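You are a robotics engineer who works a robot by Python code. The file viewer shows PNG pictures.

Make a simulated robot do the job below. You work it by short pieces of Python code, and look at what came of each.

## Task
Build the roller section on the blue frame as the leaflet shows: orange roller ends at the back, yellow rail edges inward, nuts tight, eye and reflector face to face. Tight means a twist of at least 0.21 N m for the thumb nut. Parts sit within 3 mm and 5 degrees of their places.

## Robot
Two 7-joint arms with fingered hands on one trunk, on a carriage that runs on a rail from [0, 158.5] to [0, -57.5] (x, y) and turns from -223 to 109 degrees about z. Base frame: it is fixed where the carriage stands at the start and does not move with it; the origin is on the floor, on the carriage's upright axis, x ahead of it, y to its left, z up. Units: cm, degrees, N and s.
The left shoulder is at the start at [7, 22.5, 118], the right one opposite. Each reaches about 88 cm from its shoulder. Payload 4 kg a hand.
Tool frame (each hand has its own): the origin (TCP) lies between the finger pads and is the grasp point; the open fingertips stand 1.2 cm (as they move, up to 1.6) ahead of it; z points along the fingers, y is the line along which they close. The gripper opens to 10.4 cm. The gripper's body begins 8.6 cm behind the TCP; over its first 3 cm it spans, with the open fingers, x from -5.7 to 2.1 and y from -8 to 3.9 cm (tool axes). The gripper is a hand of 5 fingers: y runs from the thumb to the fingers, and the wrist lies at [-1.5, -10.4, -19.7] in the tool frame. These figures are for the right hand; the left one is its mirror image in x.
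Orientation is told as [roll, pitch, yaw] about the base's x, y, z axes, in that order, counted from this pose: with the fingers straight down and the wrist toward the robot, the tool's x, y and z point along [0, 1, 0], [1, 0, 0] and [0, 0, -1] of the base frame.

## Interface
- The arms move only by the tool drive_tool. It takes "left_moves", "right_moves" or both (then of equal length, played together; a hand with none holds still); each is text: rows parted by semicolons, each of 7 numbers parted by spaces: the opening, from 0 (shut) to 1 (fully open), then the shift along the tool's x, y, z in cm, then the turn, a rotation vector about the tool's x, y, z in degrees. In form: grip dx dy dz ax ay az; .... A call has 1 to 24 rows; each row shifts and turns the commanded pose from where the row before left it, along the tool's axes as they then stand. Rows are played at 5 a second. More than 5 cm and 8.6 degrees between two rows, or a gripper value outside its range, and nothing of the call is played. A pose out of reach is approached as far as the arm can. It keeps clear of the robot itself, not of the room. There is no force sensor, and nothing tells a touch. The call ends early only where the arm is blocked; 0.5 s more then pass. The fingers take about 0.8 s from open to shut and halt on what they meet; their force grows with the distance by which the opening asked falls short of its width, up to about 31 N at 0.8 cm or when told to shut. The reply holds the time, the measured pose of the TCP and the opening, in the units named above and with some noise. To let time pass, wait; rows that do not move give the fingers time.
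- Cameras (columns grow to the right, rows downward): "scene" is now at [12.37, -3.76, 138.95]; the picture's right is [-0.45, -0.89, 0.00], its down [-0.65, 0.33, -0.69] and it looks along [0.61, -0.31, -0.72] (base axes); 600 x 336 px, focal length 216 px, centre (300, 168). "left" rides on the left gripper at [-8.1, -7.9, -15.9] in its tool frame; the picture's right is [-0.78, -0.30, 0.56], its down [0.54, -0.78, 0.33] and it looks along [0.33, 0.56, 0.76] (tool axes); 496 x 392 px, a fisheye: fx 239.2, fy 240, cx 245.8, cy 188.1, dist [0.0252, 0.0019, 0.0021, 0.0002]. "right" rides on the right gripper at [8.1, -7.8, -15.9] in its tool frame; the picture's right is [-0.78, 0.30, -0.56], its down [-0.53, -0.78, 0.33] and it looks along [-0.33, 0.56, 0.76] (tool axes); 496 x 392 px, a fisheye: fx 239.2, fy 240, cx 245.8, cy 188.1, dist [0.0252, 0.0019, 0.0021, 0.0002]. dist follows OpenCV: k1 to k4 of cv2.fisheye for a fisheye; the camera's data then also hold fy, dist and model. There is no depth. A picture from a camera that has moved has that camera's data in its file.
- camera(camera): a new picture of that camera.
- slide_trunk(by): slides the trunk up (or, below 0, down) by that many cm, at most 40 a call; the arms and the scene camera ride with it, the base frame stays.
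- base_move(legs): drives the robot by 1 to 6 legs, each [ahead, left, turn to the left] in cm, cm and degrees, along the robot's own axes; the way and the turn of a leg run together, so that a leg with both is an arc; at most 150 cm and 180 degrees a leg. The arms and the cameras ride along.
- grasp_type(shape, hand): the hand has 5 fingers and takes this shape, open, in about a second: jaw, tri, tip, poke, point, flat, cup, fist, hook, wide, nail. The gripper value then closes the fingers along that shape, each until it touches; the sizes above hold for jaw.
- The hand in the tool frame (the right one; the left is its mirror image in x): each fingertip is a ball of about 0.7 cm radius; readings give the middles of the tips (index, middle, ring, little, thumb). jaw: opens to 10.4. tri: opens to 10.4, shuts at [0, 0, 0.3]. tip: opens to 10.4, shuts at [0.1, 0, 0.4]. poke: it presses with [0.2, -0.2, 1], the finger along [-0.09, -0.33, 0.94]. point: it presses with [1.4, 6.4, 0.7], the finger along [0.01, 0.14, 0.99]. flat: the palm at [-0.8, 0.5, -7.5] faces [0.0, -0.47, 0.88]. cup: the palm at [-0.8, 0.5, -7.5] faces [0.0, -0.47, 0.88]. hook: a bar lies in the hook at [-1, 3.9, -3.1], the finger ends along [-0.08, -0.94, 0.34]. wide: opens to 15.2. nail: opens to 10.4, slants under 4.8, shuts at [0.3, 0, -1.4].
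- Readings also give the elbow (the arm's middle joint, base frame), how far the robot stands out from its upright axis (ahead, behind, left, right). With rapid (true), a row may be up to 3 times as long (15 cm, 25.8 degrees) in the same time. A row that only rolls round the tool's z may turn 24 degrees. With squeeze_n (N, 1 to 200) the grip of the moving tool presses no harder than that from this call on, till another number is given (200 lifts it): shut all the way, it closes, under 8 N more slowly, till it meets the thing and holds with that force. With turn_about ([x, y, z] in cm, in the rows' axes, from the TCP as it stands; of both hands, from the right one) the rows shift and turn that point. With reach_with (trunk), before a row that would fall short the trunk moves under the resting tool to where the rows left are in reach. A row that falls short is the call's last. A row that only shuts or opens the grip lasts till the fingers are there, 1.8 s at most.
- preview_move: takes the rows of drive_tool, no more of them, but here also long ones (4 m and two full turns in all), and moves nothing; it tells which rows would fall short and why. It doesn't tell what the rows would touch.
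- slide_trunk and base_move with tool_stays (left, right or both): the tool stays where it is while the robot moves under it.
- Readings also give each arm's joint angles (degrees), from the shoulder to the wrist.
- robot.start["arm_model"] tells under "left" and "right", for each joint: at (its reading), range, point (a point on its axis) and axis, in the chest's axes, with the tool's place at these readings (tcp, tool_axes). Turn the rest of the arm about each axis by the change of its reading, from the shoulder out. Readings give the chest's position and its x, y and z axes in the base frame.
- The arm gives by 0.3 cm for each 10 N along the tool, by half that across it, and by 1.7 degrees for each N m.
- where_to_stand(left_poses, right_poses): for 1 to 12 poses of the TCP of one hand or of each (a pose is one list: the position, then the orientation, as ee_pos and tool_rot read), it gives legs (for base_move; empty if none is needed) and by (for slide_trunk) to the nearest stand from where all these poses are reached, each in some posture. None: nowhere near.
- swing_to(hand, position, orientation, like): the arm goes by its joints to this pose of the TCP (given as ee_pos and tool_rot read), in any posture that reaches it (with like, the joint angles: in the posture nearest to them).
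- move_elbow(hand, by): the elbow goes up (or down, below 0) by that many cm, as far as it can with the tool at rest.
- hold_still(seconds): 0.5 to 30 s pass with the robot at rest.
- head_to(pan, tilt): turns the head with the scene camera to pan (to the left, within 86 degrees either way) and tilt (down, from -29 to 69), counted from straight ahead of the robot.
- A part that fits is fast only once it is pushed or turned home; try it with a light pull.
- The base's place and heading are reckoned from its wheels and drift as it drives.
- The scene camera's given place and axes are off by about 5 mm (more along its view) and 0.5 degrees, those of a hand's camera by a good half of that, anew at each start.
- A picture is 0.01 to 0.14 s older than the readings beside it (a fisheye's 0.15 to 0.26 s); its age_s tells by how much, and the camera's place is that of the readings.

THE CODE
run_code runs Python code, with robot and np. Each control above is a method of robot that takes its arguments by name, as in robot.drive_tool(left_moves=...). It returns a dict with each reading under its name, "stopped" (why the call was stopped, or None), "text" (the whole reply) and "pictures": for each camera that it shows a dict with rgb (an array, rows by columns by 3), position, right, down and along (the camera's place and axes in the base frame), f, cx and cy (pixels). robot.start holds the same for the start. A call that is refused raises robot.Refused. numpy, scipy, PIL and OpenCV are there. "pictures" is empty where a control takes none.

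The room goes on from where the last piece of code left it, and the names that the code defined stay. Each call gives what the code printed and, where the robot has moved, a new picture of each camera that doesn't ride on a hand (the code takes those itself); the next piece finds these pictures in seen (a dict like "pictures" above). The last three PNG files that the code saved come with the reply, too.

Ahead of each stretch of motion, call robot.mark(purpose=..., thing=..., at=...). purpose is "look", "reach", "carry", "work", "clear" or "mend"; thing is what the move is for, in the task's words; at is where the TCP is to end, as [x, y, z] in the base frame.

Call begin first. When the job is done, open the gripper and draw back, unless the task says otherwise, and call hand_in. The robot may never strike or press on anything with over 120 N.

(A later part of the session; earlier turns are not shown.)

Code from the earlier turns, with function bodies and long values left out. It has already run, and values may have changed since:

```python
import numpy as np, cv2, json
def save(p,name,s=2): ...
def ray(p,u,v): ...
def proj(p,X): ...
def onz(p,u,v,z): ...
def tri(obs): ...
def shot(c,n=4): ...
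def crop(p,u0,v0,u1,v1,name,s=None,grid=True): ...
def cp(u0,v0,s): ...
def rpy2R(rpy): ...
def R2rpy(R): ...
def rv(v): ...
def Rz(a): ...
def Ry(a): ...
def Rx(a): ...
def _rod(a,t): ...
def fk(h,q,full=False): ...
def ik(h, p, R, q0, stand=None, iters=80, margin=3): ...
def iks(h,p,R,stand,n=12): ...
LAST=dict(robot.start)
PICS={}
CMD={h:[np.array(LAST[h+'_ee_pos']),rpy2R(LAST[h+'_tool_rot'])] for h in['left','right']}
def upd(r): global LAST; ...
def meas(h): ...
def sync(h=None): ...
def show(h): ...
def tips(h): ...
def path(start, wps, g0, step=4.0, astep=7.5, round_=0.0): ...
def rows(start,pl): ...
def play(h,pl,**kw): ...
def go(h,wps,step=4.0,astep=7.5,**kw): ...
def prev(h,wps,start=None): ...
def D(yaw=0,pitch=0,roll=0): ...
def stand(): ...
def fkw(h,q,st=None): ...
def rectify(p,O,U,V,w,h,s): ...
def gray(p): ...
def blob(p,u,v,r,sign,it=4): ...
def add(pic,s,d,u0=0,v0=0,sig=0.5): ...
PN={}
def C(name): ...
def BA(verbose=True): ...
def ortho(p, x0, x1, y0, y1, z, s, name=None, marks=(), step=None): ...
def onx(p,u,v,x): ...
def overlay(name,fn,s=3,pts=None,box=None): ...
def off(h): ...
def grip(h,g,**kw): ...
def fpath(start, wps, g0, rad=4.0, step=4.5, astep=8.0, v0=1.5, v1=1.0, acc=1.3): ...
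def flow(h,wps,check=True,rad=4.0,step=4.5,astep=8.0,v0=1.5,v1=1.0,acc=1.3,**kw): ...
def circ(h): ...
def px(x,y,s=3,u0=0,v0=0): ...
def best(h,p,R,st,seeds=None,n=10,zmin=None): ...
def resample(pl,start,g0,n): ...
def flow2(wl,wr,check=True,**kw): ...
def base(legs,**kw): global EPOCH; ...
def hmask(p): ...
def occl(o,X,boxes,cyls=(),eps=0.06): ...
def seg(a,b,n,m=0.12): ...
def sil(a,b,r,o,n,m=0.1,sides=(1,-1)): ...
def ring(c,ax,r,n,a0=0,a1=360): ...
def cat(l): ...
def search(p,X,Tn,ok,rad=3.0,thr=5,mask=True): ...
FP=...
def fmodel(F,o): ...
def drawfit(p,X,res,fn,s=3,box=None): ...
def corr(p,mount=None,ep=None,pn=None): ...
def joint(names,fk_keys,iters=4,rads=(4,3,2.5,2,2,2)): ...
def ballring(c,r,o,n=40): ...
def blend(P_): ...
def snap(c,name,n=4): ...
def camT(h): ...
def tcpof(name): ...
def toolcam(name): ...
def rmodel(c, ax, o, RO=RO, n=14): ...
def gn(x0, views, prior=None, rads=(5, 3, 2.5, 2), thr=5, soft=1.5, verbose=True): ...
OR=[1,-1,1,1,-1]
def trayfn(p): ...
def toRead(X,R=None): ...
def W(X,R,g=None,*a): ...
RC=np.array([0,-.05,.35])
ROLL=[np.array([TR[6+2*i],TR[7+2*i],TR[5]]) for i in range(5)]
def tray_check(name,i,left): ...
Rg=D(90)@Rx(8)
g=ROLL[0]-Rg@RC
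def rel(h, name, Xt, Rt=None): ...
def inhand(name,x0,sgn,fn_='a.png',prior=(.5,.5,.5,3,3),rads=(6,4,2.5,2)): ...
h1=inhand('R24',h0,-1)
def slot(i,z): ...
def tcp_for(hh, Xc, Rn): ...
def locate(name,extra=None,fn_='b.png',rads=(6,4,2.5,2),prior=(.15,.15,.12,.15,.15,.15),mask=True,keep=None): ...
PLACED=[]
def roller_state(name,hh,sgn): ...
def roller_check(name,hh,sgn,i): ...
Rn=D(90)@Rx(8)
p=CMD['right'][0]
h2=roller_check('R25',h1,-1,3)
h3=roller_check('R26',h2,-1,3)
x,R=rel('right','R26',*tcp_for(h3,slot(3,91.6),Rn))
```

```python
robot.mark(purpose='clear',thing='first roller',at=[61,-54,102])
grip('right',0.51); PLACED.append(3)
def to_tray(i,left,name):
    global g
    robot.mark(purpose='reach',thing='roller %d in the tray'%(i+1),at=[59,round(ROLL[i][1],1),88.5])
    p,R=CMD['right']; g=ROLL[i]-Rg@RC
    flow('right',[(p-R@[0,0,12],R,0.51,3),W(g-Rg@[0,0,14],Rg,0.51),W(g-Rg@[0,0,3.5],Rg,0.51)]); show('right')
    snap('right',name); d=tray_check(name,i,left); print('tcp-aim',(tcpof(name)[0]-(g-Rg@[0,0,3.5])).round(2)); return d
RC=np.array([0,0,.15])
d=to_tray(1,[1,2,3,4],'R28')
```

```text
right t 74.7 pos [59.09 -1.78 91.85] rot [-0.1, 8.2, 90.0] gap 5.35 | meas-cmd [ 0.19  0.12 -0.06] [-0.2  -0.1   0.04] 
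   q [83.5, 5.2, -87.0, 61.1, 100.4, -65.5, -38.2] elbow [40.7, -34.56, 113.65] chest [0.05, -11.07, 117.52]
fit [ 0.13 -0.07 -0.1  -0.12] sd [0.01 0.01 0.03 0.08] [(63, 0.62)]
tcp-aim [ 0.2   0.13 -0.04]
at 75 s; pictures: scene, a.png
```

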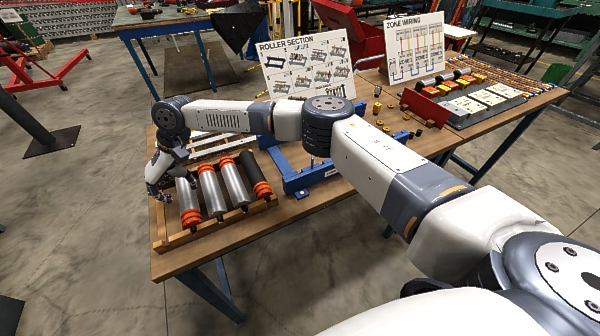

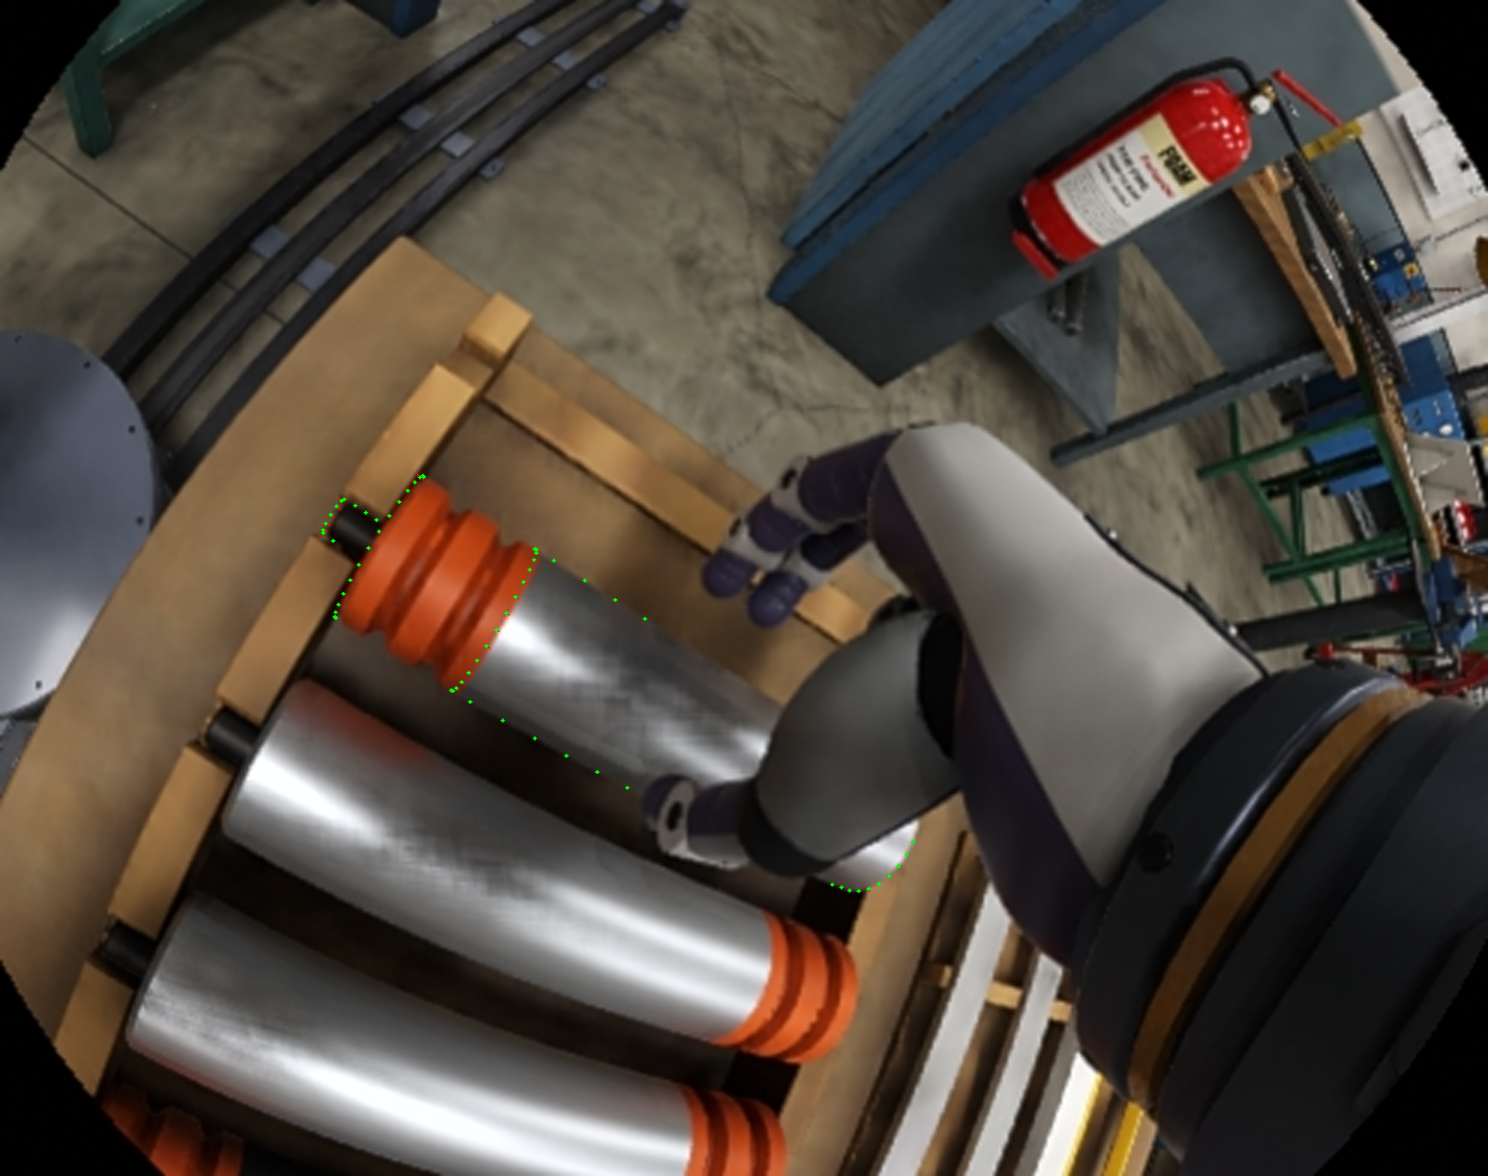

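```python
def pick_roller(i,name,d,dx=0.0):
    x,R=rel('right',name,g+d[:3]*[1,1,.6]+[dx,0,0],Rg)
    go('right',[(x,R,0.51,1.3)]); show('right')
    grip('right',0,squeeze_n=25); print(LAST['right_fingertips'],LAST['right_finger_gap'])
    snap('right',name+'g'); h=inhand(name+'g',[dx,0,.1,0,0],-OR[i],'c.png'); return h
h0=pick_roller(1,'R28',d,0.0)
assert 3.3<LAST['right_finger_gap']<4.9 and abs(h0[2])<.6
robot.mark(purpose='carry',thing='second roller, turned so the orange end is at the back',at=[61,-62.3,92])
Rn=D(-90)@Rx(8); x,R=tcp_for(h0*[1,1,1,0,0],slot(4,93.8),Rn); p=CMD['right'][0]
flow('right',[([p[0],p[1],97],None,0,2),([p[0]-1,p[1]-7,104],D(80)@Rx(8),0),([57,-35,104.5],D(0)@Rx(8),0),W([x[0],x[1]+1,104],R,0,3),W([x[0],x[1],98],R,0,1),W(x,R,0)],v0=.8); show('right')
snap('right','R29'); h2=roller_check('R29',h0,1,4)
```

```text
right t 75.6 pos [58.82 -2.4  88.51] rot [0.1, 7.5, 90.1] gap 5.21 | meas-cmd [-0.    0.19  0.08] [0.23 0.01 0.17] 
   q [79.9, 6.4, -87.2, 61.5, 98.9, -63.1, -39.9] elbow [40.65, -35.2, 111.58] chest [0.03, -11.02, 117.52]
[[0.9, 2.82, 0.46], [-0.89, 2.94, 0.35], [-2.52, -0.6, -5.73], [-3.56, -0.82, -6.4], [0.06, -2.69, 0.28]] 4.19
fit [-0.06  0.14  0.02 -0.22  0.42] sd [0.01 0.02 0.04 0.09 0.22] [(63, 0.32)]
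right t 84.5 pos [ 60.95 -62.2   93.91] rot [-0.1, 8.2, -89.7] gap 3.76 | meas-cmd [-0.02  0.09  0.07] [0.2  0.1  0.34] 
   q [94.2, 55.1, -101.5, 69.5, 67.1, -90.6, 105.1] elbow [27.98, -60.45, 118.33] chest [0.11, -11.11, 117.57]
fit [-0.11  0.12  0.06 -0.32  1.75] sd [0.01 0.01 0.04 0.09 0.2 ] [(66, 0.31)]
fit [-0.09 -0.24 -0.07  0.1  -0.05 -0.04] sd [0.01 0.01 0.01 0.06 0.08 0.04] [(76, 0.32)]
centre-slot [-0.16 -0.02  2.24] front end [-0.16 -0.08  1.9 ] back end [-0.17  0.05  2.58]
at 85 s; pictures: scene, c.png, a.png, b.png
```

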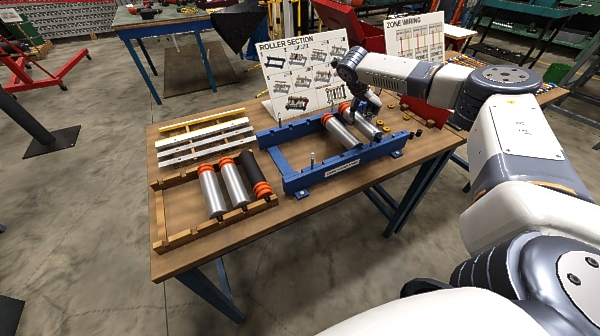

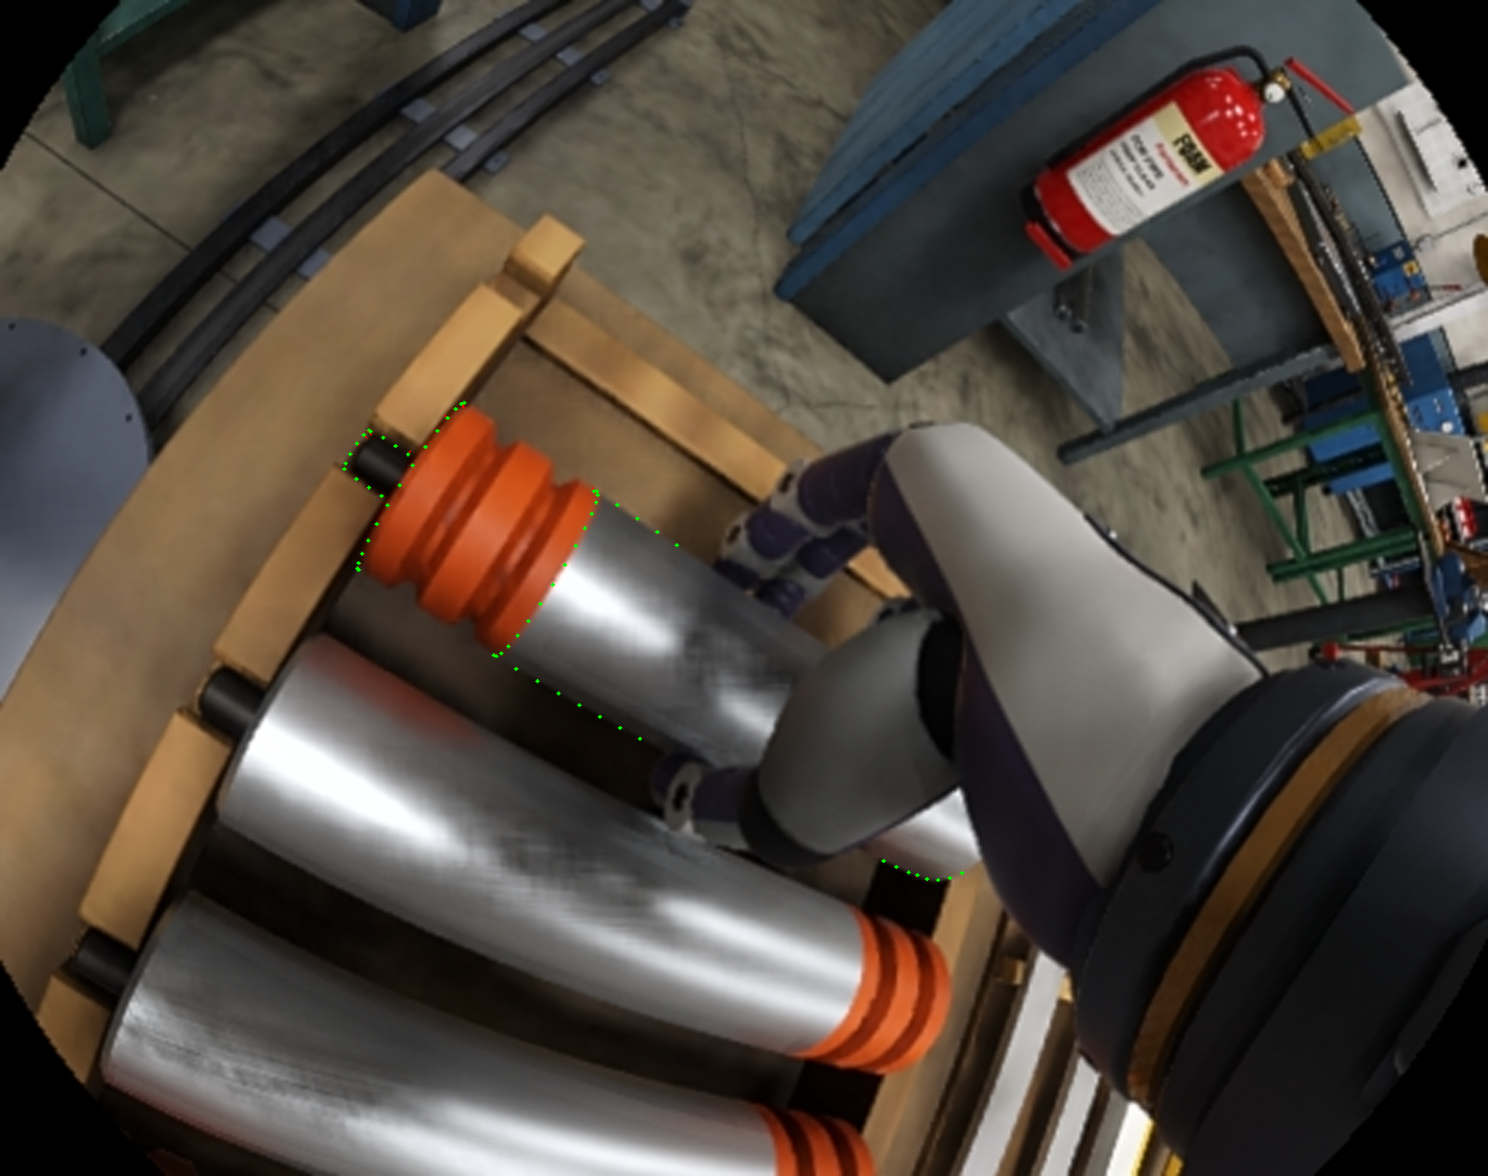

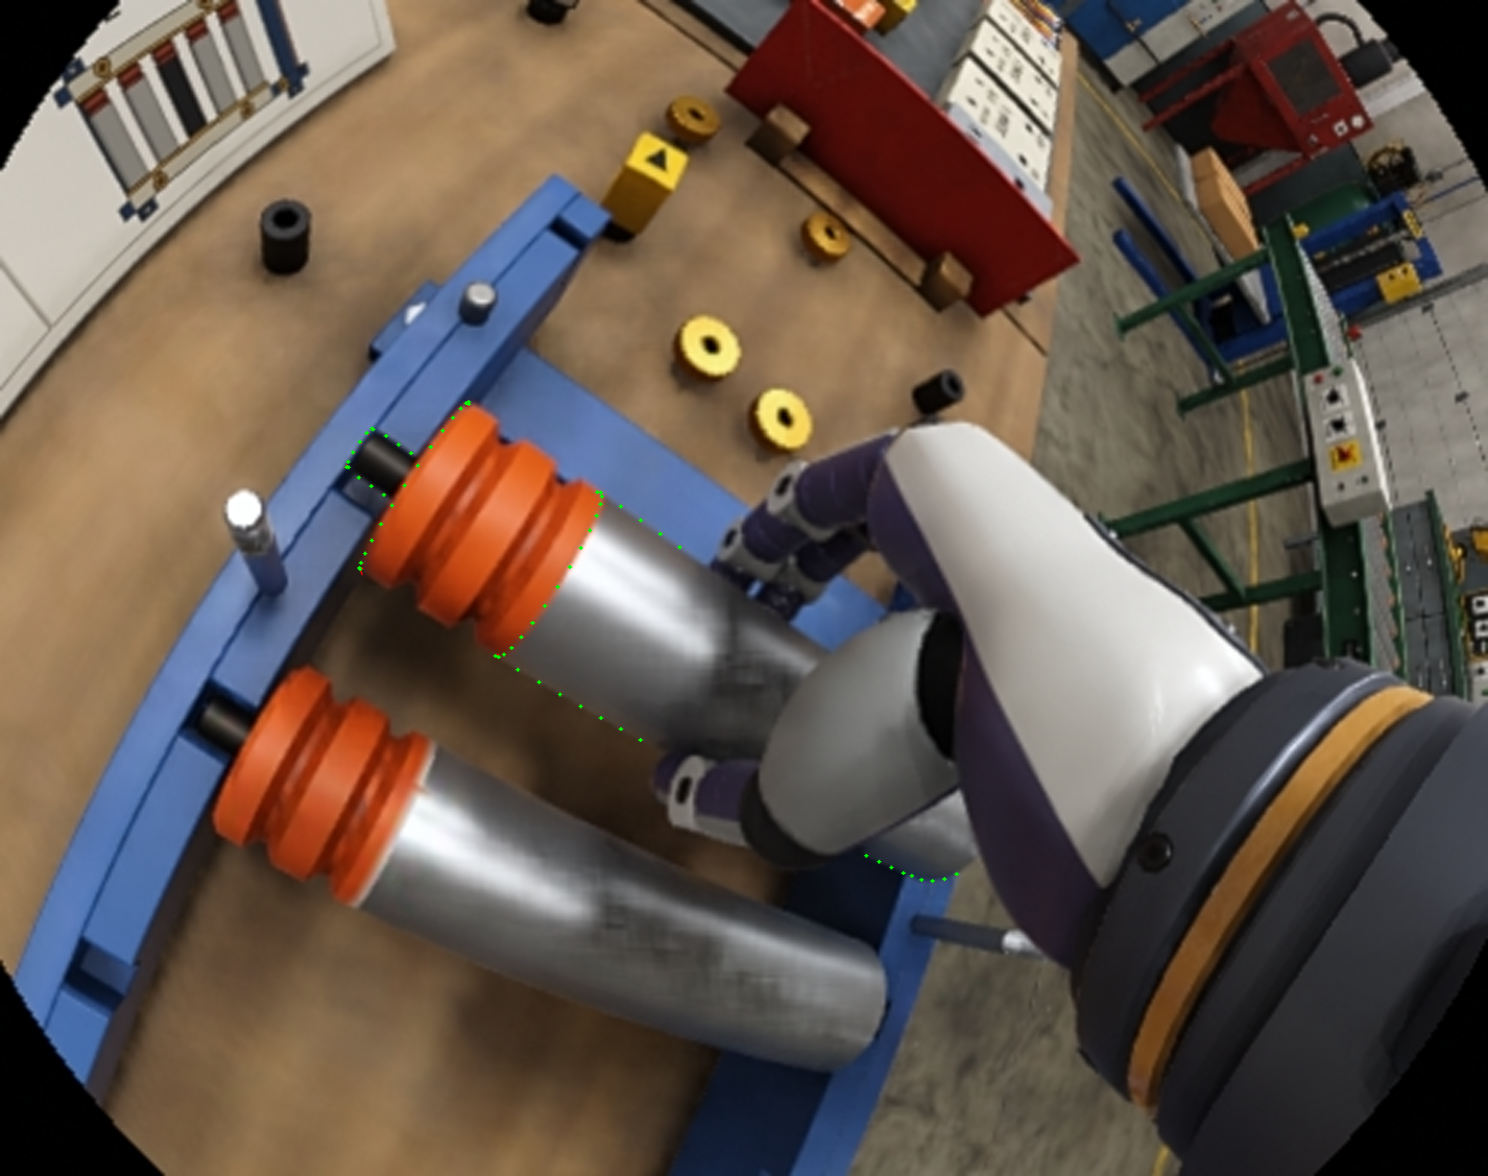

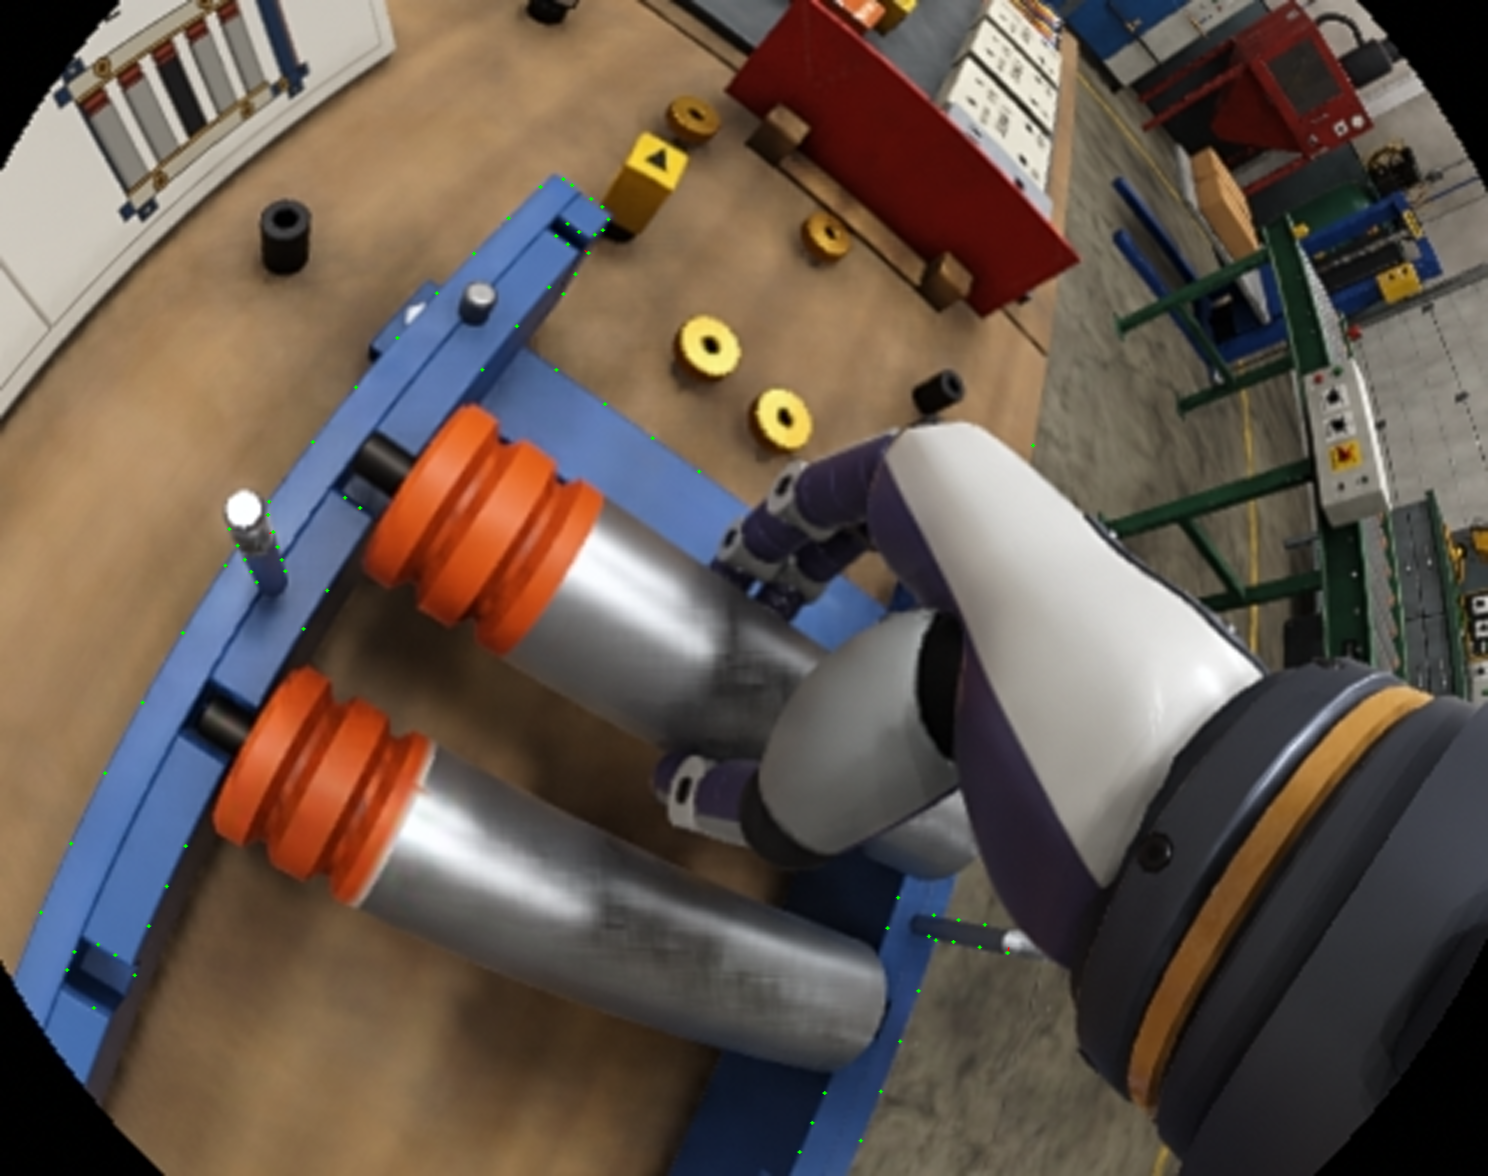

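```python
def seat_roller(name,hh,sgn,i):
    cur=name
    for k in range(3):
        x,R=rel('right',cur,*tcp_for(hh,slot(i,93.25),Rn)); go('right',[(x,R,0,0.6)])
        cur=name+'_%d'%k; snap('right',cur); hh=roller_check(cur,hh,sgn,i)
        c,ax=roller_state(cur,hh,sgn); e=c-slot(i,0)
        if abs(e[0])<.16 and abs(e[1])+abs(ax[1])*11<.25: break
    else: raise RuntimeError('not aligned')
    x,R=rel('right',cur,*tcp_for(hh,slot(i,91.6),Rn)); go('right',[(x,None,0,0.6)]); show('right')
    snap('right',name+'_s'); return roller_check(name+'_s',hh,sgn,i)
h4=seat_roller('R29',h2,1,4)
```

```text
fit [-0.07  0.08 -0.05 -0.55  2.34] sd [0.01 0.01 0.03 0.09 0.2 ] [(63, 0.2)]
fit [-0.16 -0.12 -0.    0.11 -0.09  0.06] sd [0.01 0.01 0.01 0.07 0.08 0.04] [(68, 0.23)]
centre-slot [-0.03  0.15  1.72] front end [-0.03  0.15  1.56] back end [-0.04  0.14  1.87]
right t 86.3 pos [ 61.27 -62.29  91.55] rot [-1.5, 7.7, -90.5] gap 3.77 | meas-cmd [0.1  0.13 0.06] [-0.04 -0.28  0.07] 
   q [91.4, 53.1, -101.6, 66.2, 67.0, -89.4, 105.0] elbow [29.11, -59.38, 117.71] chest [-0.04, -11.02, 117.52]
fit [-0.03  0.04 -0.1  -0.91  3.19] sd [0.01 0.01 0.03 0.09 0.19] [(62, 0.39)]
fit [-0.26 -0.1   0.18  0.2   0.14 -0.05] sd [0.01 0.01 0.01 0.07 0.08 0.04] [(64, 0.32)]
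centre-slot [0.11 0.05 0.32] front end [ 0.12  0.02 -0.01] back end [0.11 0.08 0.65]
at 86 s; pictures: scene, a.png, b.png
```

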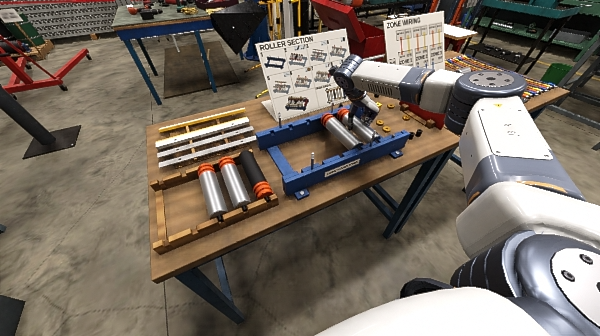

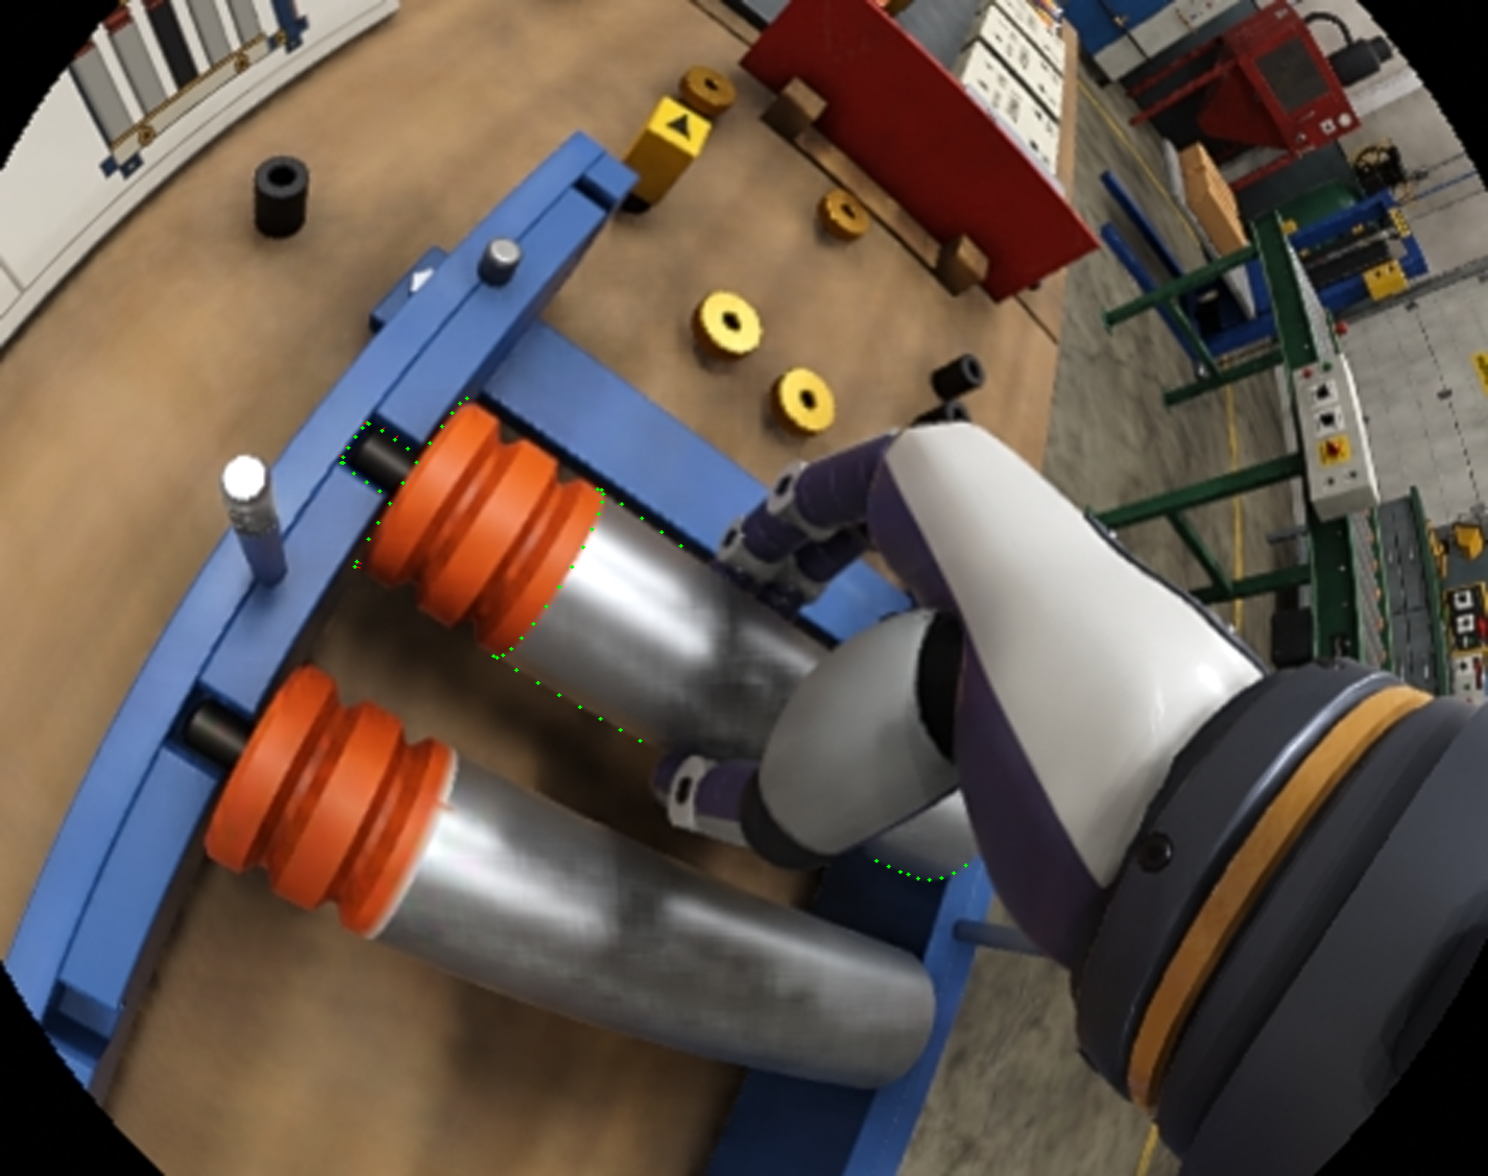

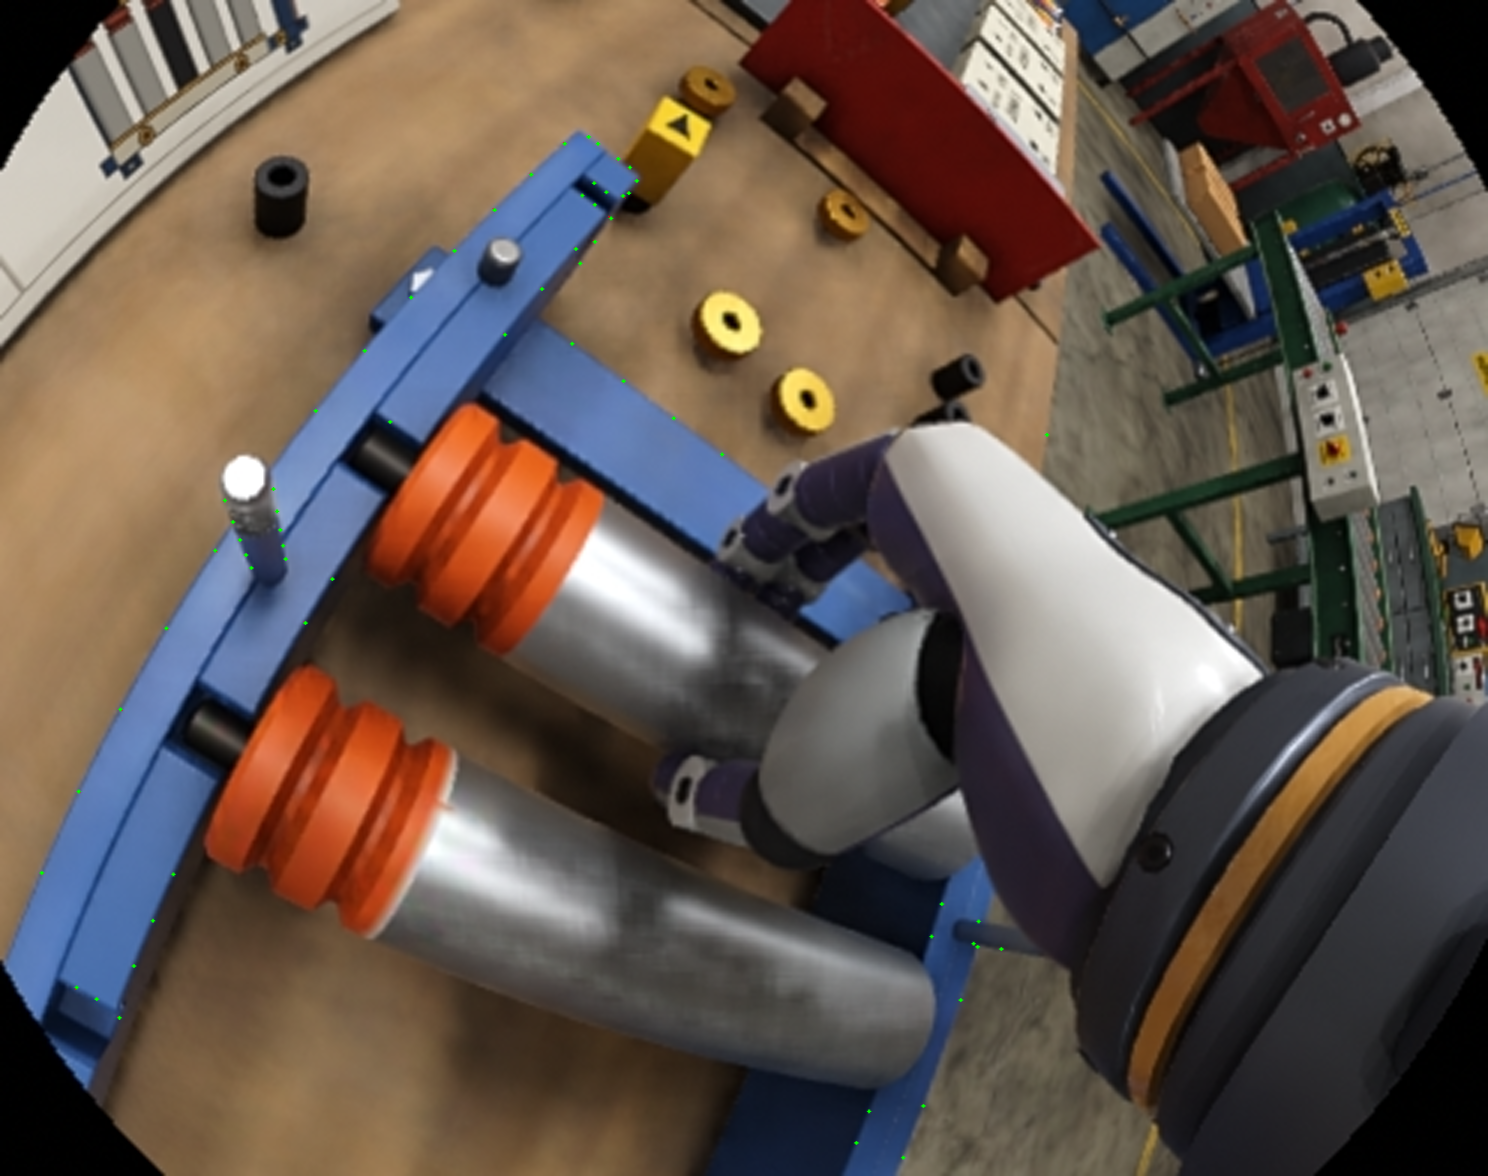

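```python
robot.mark(purpose='clear',thing='second roller',at=[61,-63,103])
grip('right',0.51); PLACED.append(4)
snap('right','R30'); overlay('R30','b.png',pts={})
i=2; robot.mark(purpose='reach',thing='third roller in the tray',at=[59,-8.8,88.5])
p,R=CMD['right']; g=ROLL[i]-Rg@RC
flow('right',[(p-R@[0,0,11],R,0.51,3),([57,-38,104],D(0)@Rx(8),0.51),W(g-Rg@[0,0,13],Rg,0.51),W(g-Rg@[0,0,3.5],Rg,0.51)]); show('right')
snap('right','R31'); d=tray_check('R31',i,[2,3,4]); print('tcp-aim',(tcpof('R31')[0]-(g-Rg@[0,0,3.5])).round(2))
```

```text
right t 95.2 pos [59.02 -8.61 91.96] rot [0.0, 8.0, 89.7] gap 5.32 | meas-cmd [ 0.06 -0.09  0.05] [-0.    0.   -0.27] 
   q [82.7, 15.8, -86.1, 69.8, 100.8, -66.3, -39.8] elbow [40.08, -40.8, 113.36] chest [-0.02, -10.94, 117.65]
fit [ 0.08 -0.01  0.01 -0.14] sd [0.01 0.01 0.03 0.1 ] [(52, 0.39)]
tcp-aim [ 0.16 -0.12  0.05]
at 95 s; pictures: scene, b.png, a.png
```

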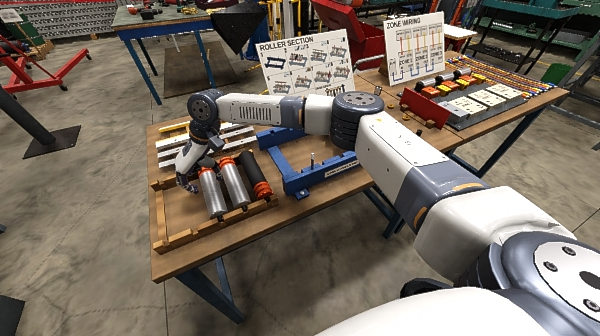

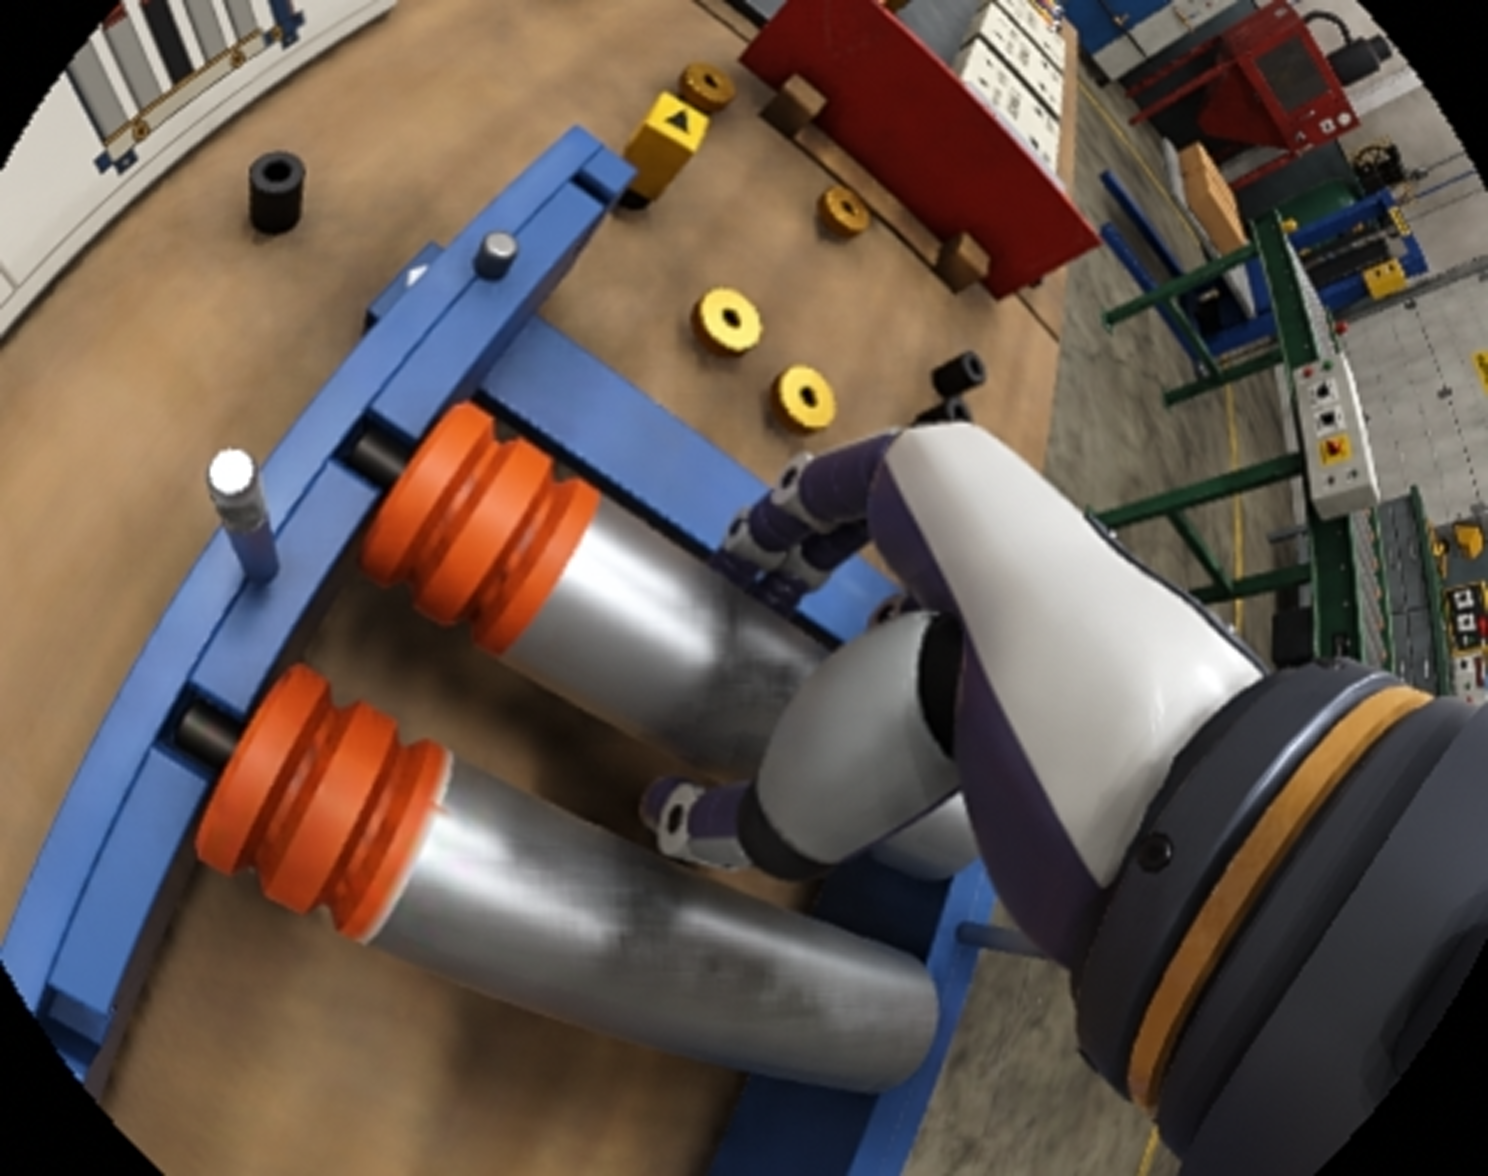

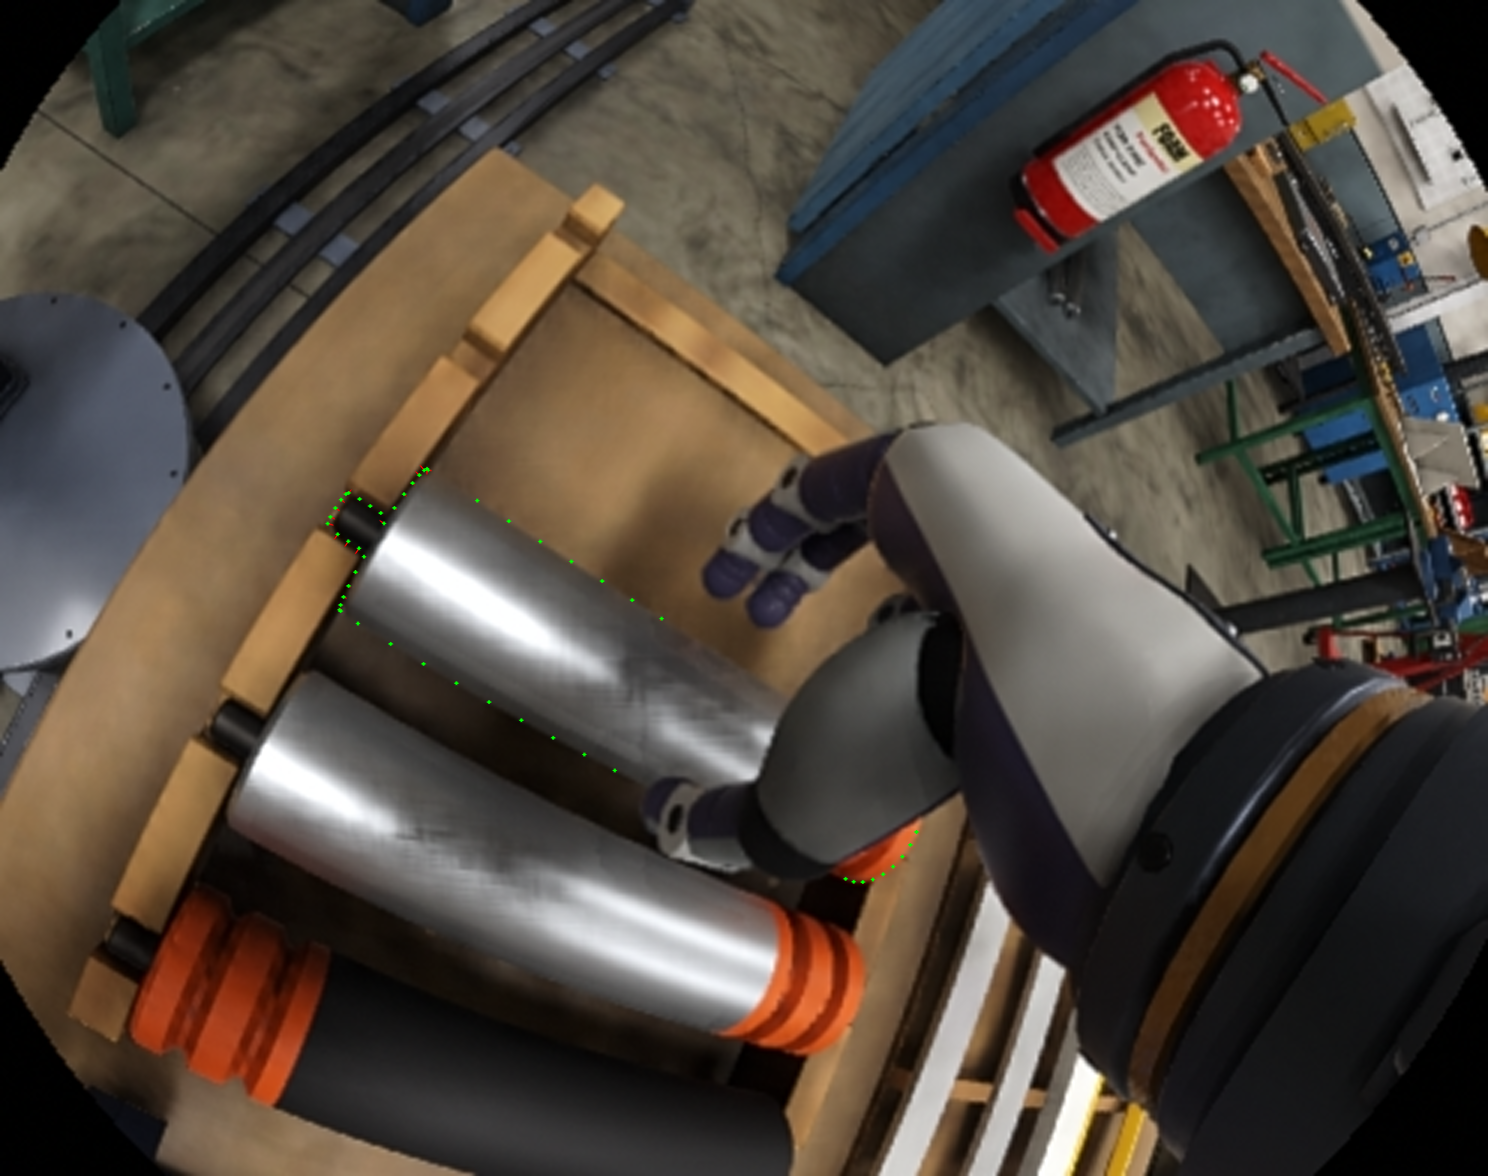

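```python
h0=pick_roller(2,'R31',d,0.1)
assert 3.3<LAST['right_finger_gap']<4.9 and abs(h0[2])<.6
robot.mark(purpose='carry',thing='third roller',at=[61,-40.7,92])
Rn=D(90)@Rx(8); x,R=tcp_for(h0*[1,1,1,0,0],slot(1,93.8),Rn); p=CMD['right'][0]
flow('right',[([p[0],p[1],94],None,0,2),([p[0]+.5,p[1]-8,103],None,0),W([x[0],x[1],103],R,0,2.5),W(x,R,0)],v0=.8); show('right')
snap('right','R32'); h2=roller_check('R32',h0,-1,1)
h4=seat_roller('R32',h2,-1,1)
```

```text
right t 96.2 pos [58.86 -8.93 88.28] rot [0.0, 8.0, 90.2] gap 5.28 | meas-cmd [-0.12 -0.04 -0.12] [-0.04 -0.01 -0.06] 
   q [79.8, 15.6, -87.8, 68.6, 100.1, -63.5, -42.2] elbow [39.89, -40.71, 111.94] chest [-0.05, -11.16, 117.67]
[[0.83, 2.56, 0.4], [-0.89, 2.65, 0.26], [-2.55, -0.72, -6.01], [-3.62, -0.68, -6.7], [0.04, -2.89, 0.37]] 3.81
fit [ 0.04 -0.02  0.17  0.66 -0.27] sd [0.01 0.02 0.04 0.14 0.29] [(54, 0.3)]
right t 101.2 pos [ 61.12 -40.64  93.6 ] rot [0.0, 7.9, 90.2] gap 3.72 | meas-cmd [ 0.17  0.16 -0.37] [0.1  0.   0.23] 
   q [81.8, 46.4, -80.1, 66.1, 110.8, -82.1, -72.7] elbow [31.85, -56.93, 113.78] chest [0.09, -11.21, 117.45]
fit [-0.04 -0.05  0.14 -0.23  0.49] sd [0.01 0.02 0.04 0.13 0.28] [(55, 0.27)]
fit [-0.04 -0.09 -0.05 -0.06 -0.03 -0.02] sd [0.01 0.01 0.01 0.08 0.06 0.04] [(89, 0.14)]
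centre-slot [ 0.19 -0.01  1.86] front end [ 0.19 -0.09  1.97] back end [0.18 0.07 1.76]
fit [-0.08 -0.05  0.14 -0.3   0.22] sd [0.01 0.02 0.04 0.12 0.26] [(55, 0.23)]
fit [-0.11 -0.2  -0.03 -0.08 -0.   -0.02] sd [0.01 0.02 0.01 0.08 0.06 0.04] [(89, 0.18)]
centre-slot [-0.03  0.11  1.91] front end [-0.03  0.1   1.84] back end [-0.03  0.12  1.97]
right t 103.2 pos [ 60.8  -40.53  91.9 ] rot [-0.6, 7.8, 89.8] gap 3.72 | meas-cmd [0.01 0.37 0.09] [ 0.12 -0.06  0.32] 
   q [79.5, 47.3, -79.7, 67.3, 110.2, -79.7, -73.2] elbow [31.26, -57.24, 113.47] chest [0.08, -11.07, 117.42]
fit [-0.06 -0.13 -0.12 -0.75  2.13] sd [0.01 0.02 0.04 0.12 0.26] [(55, 0.27)]
fit [-0.07 -0.17  0.09 -0.04 -0.11 -0.05] sd [0.01 0.02 0.01 0.08 0.06 0.04] [(85, 0.18)]
centre-slot [-0.08 -0.09  0.52] front end [-0.07 -0.13  0.82] back end [-0.08 -0.04  0.22]
at 103 s; pictures: scene, c.png, a.png, b.png
```

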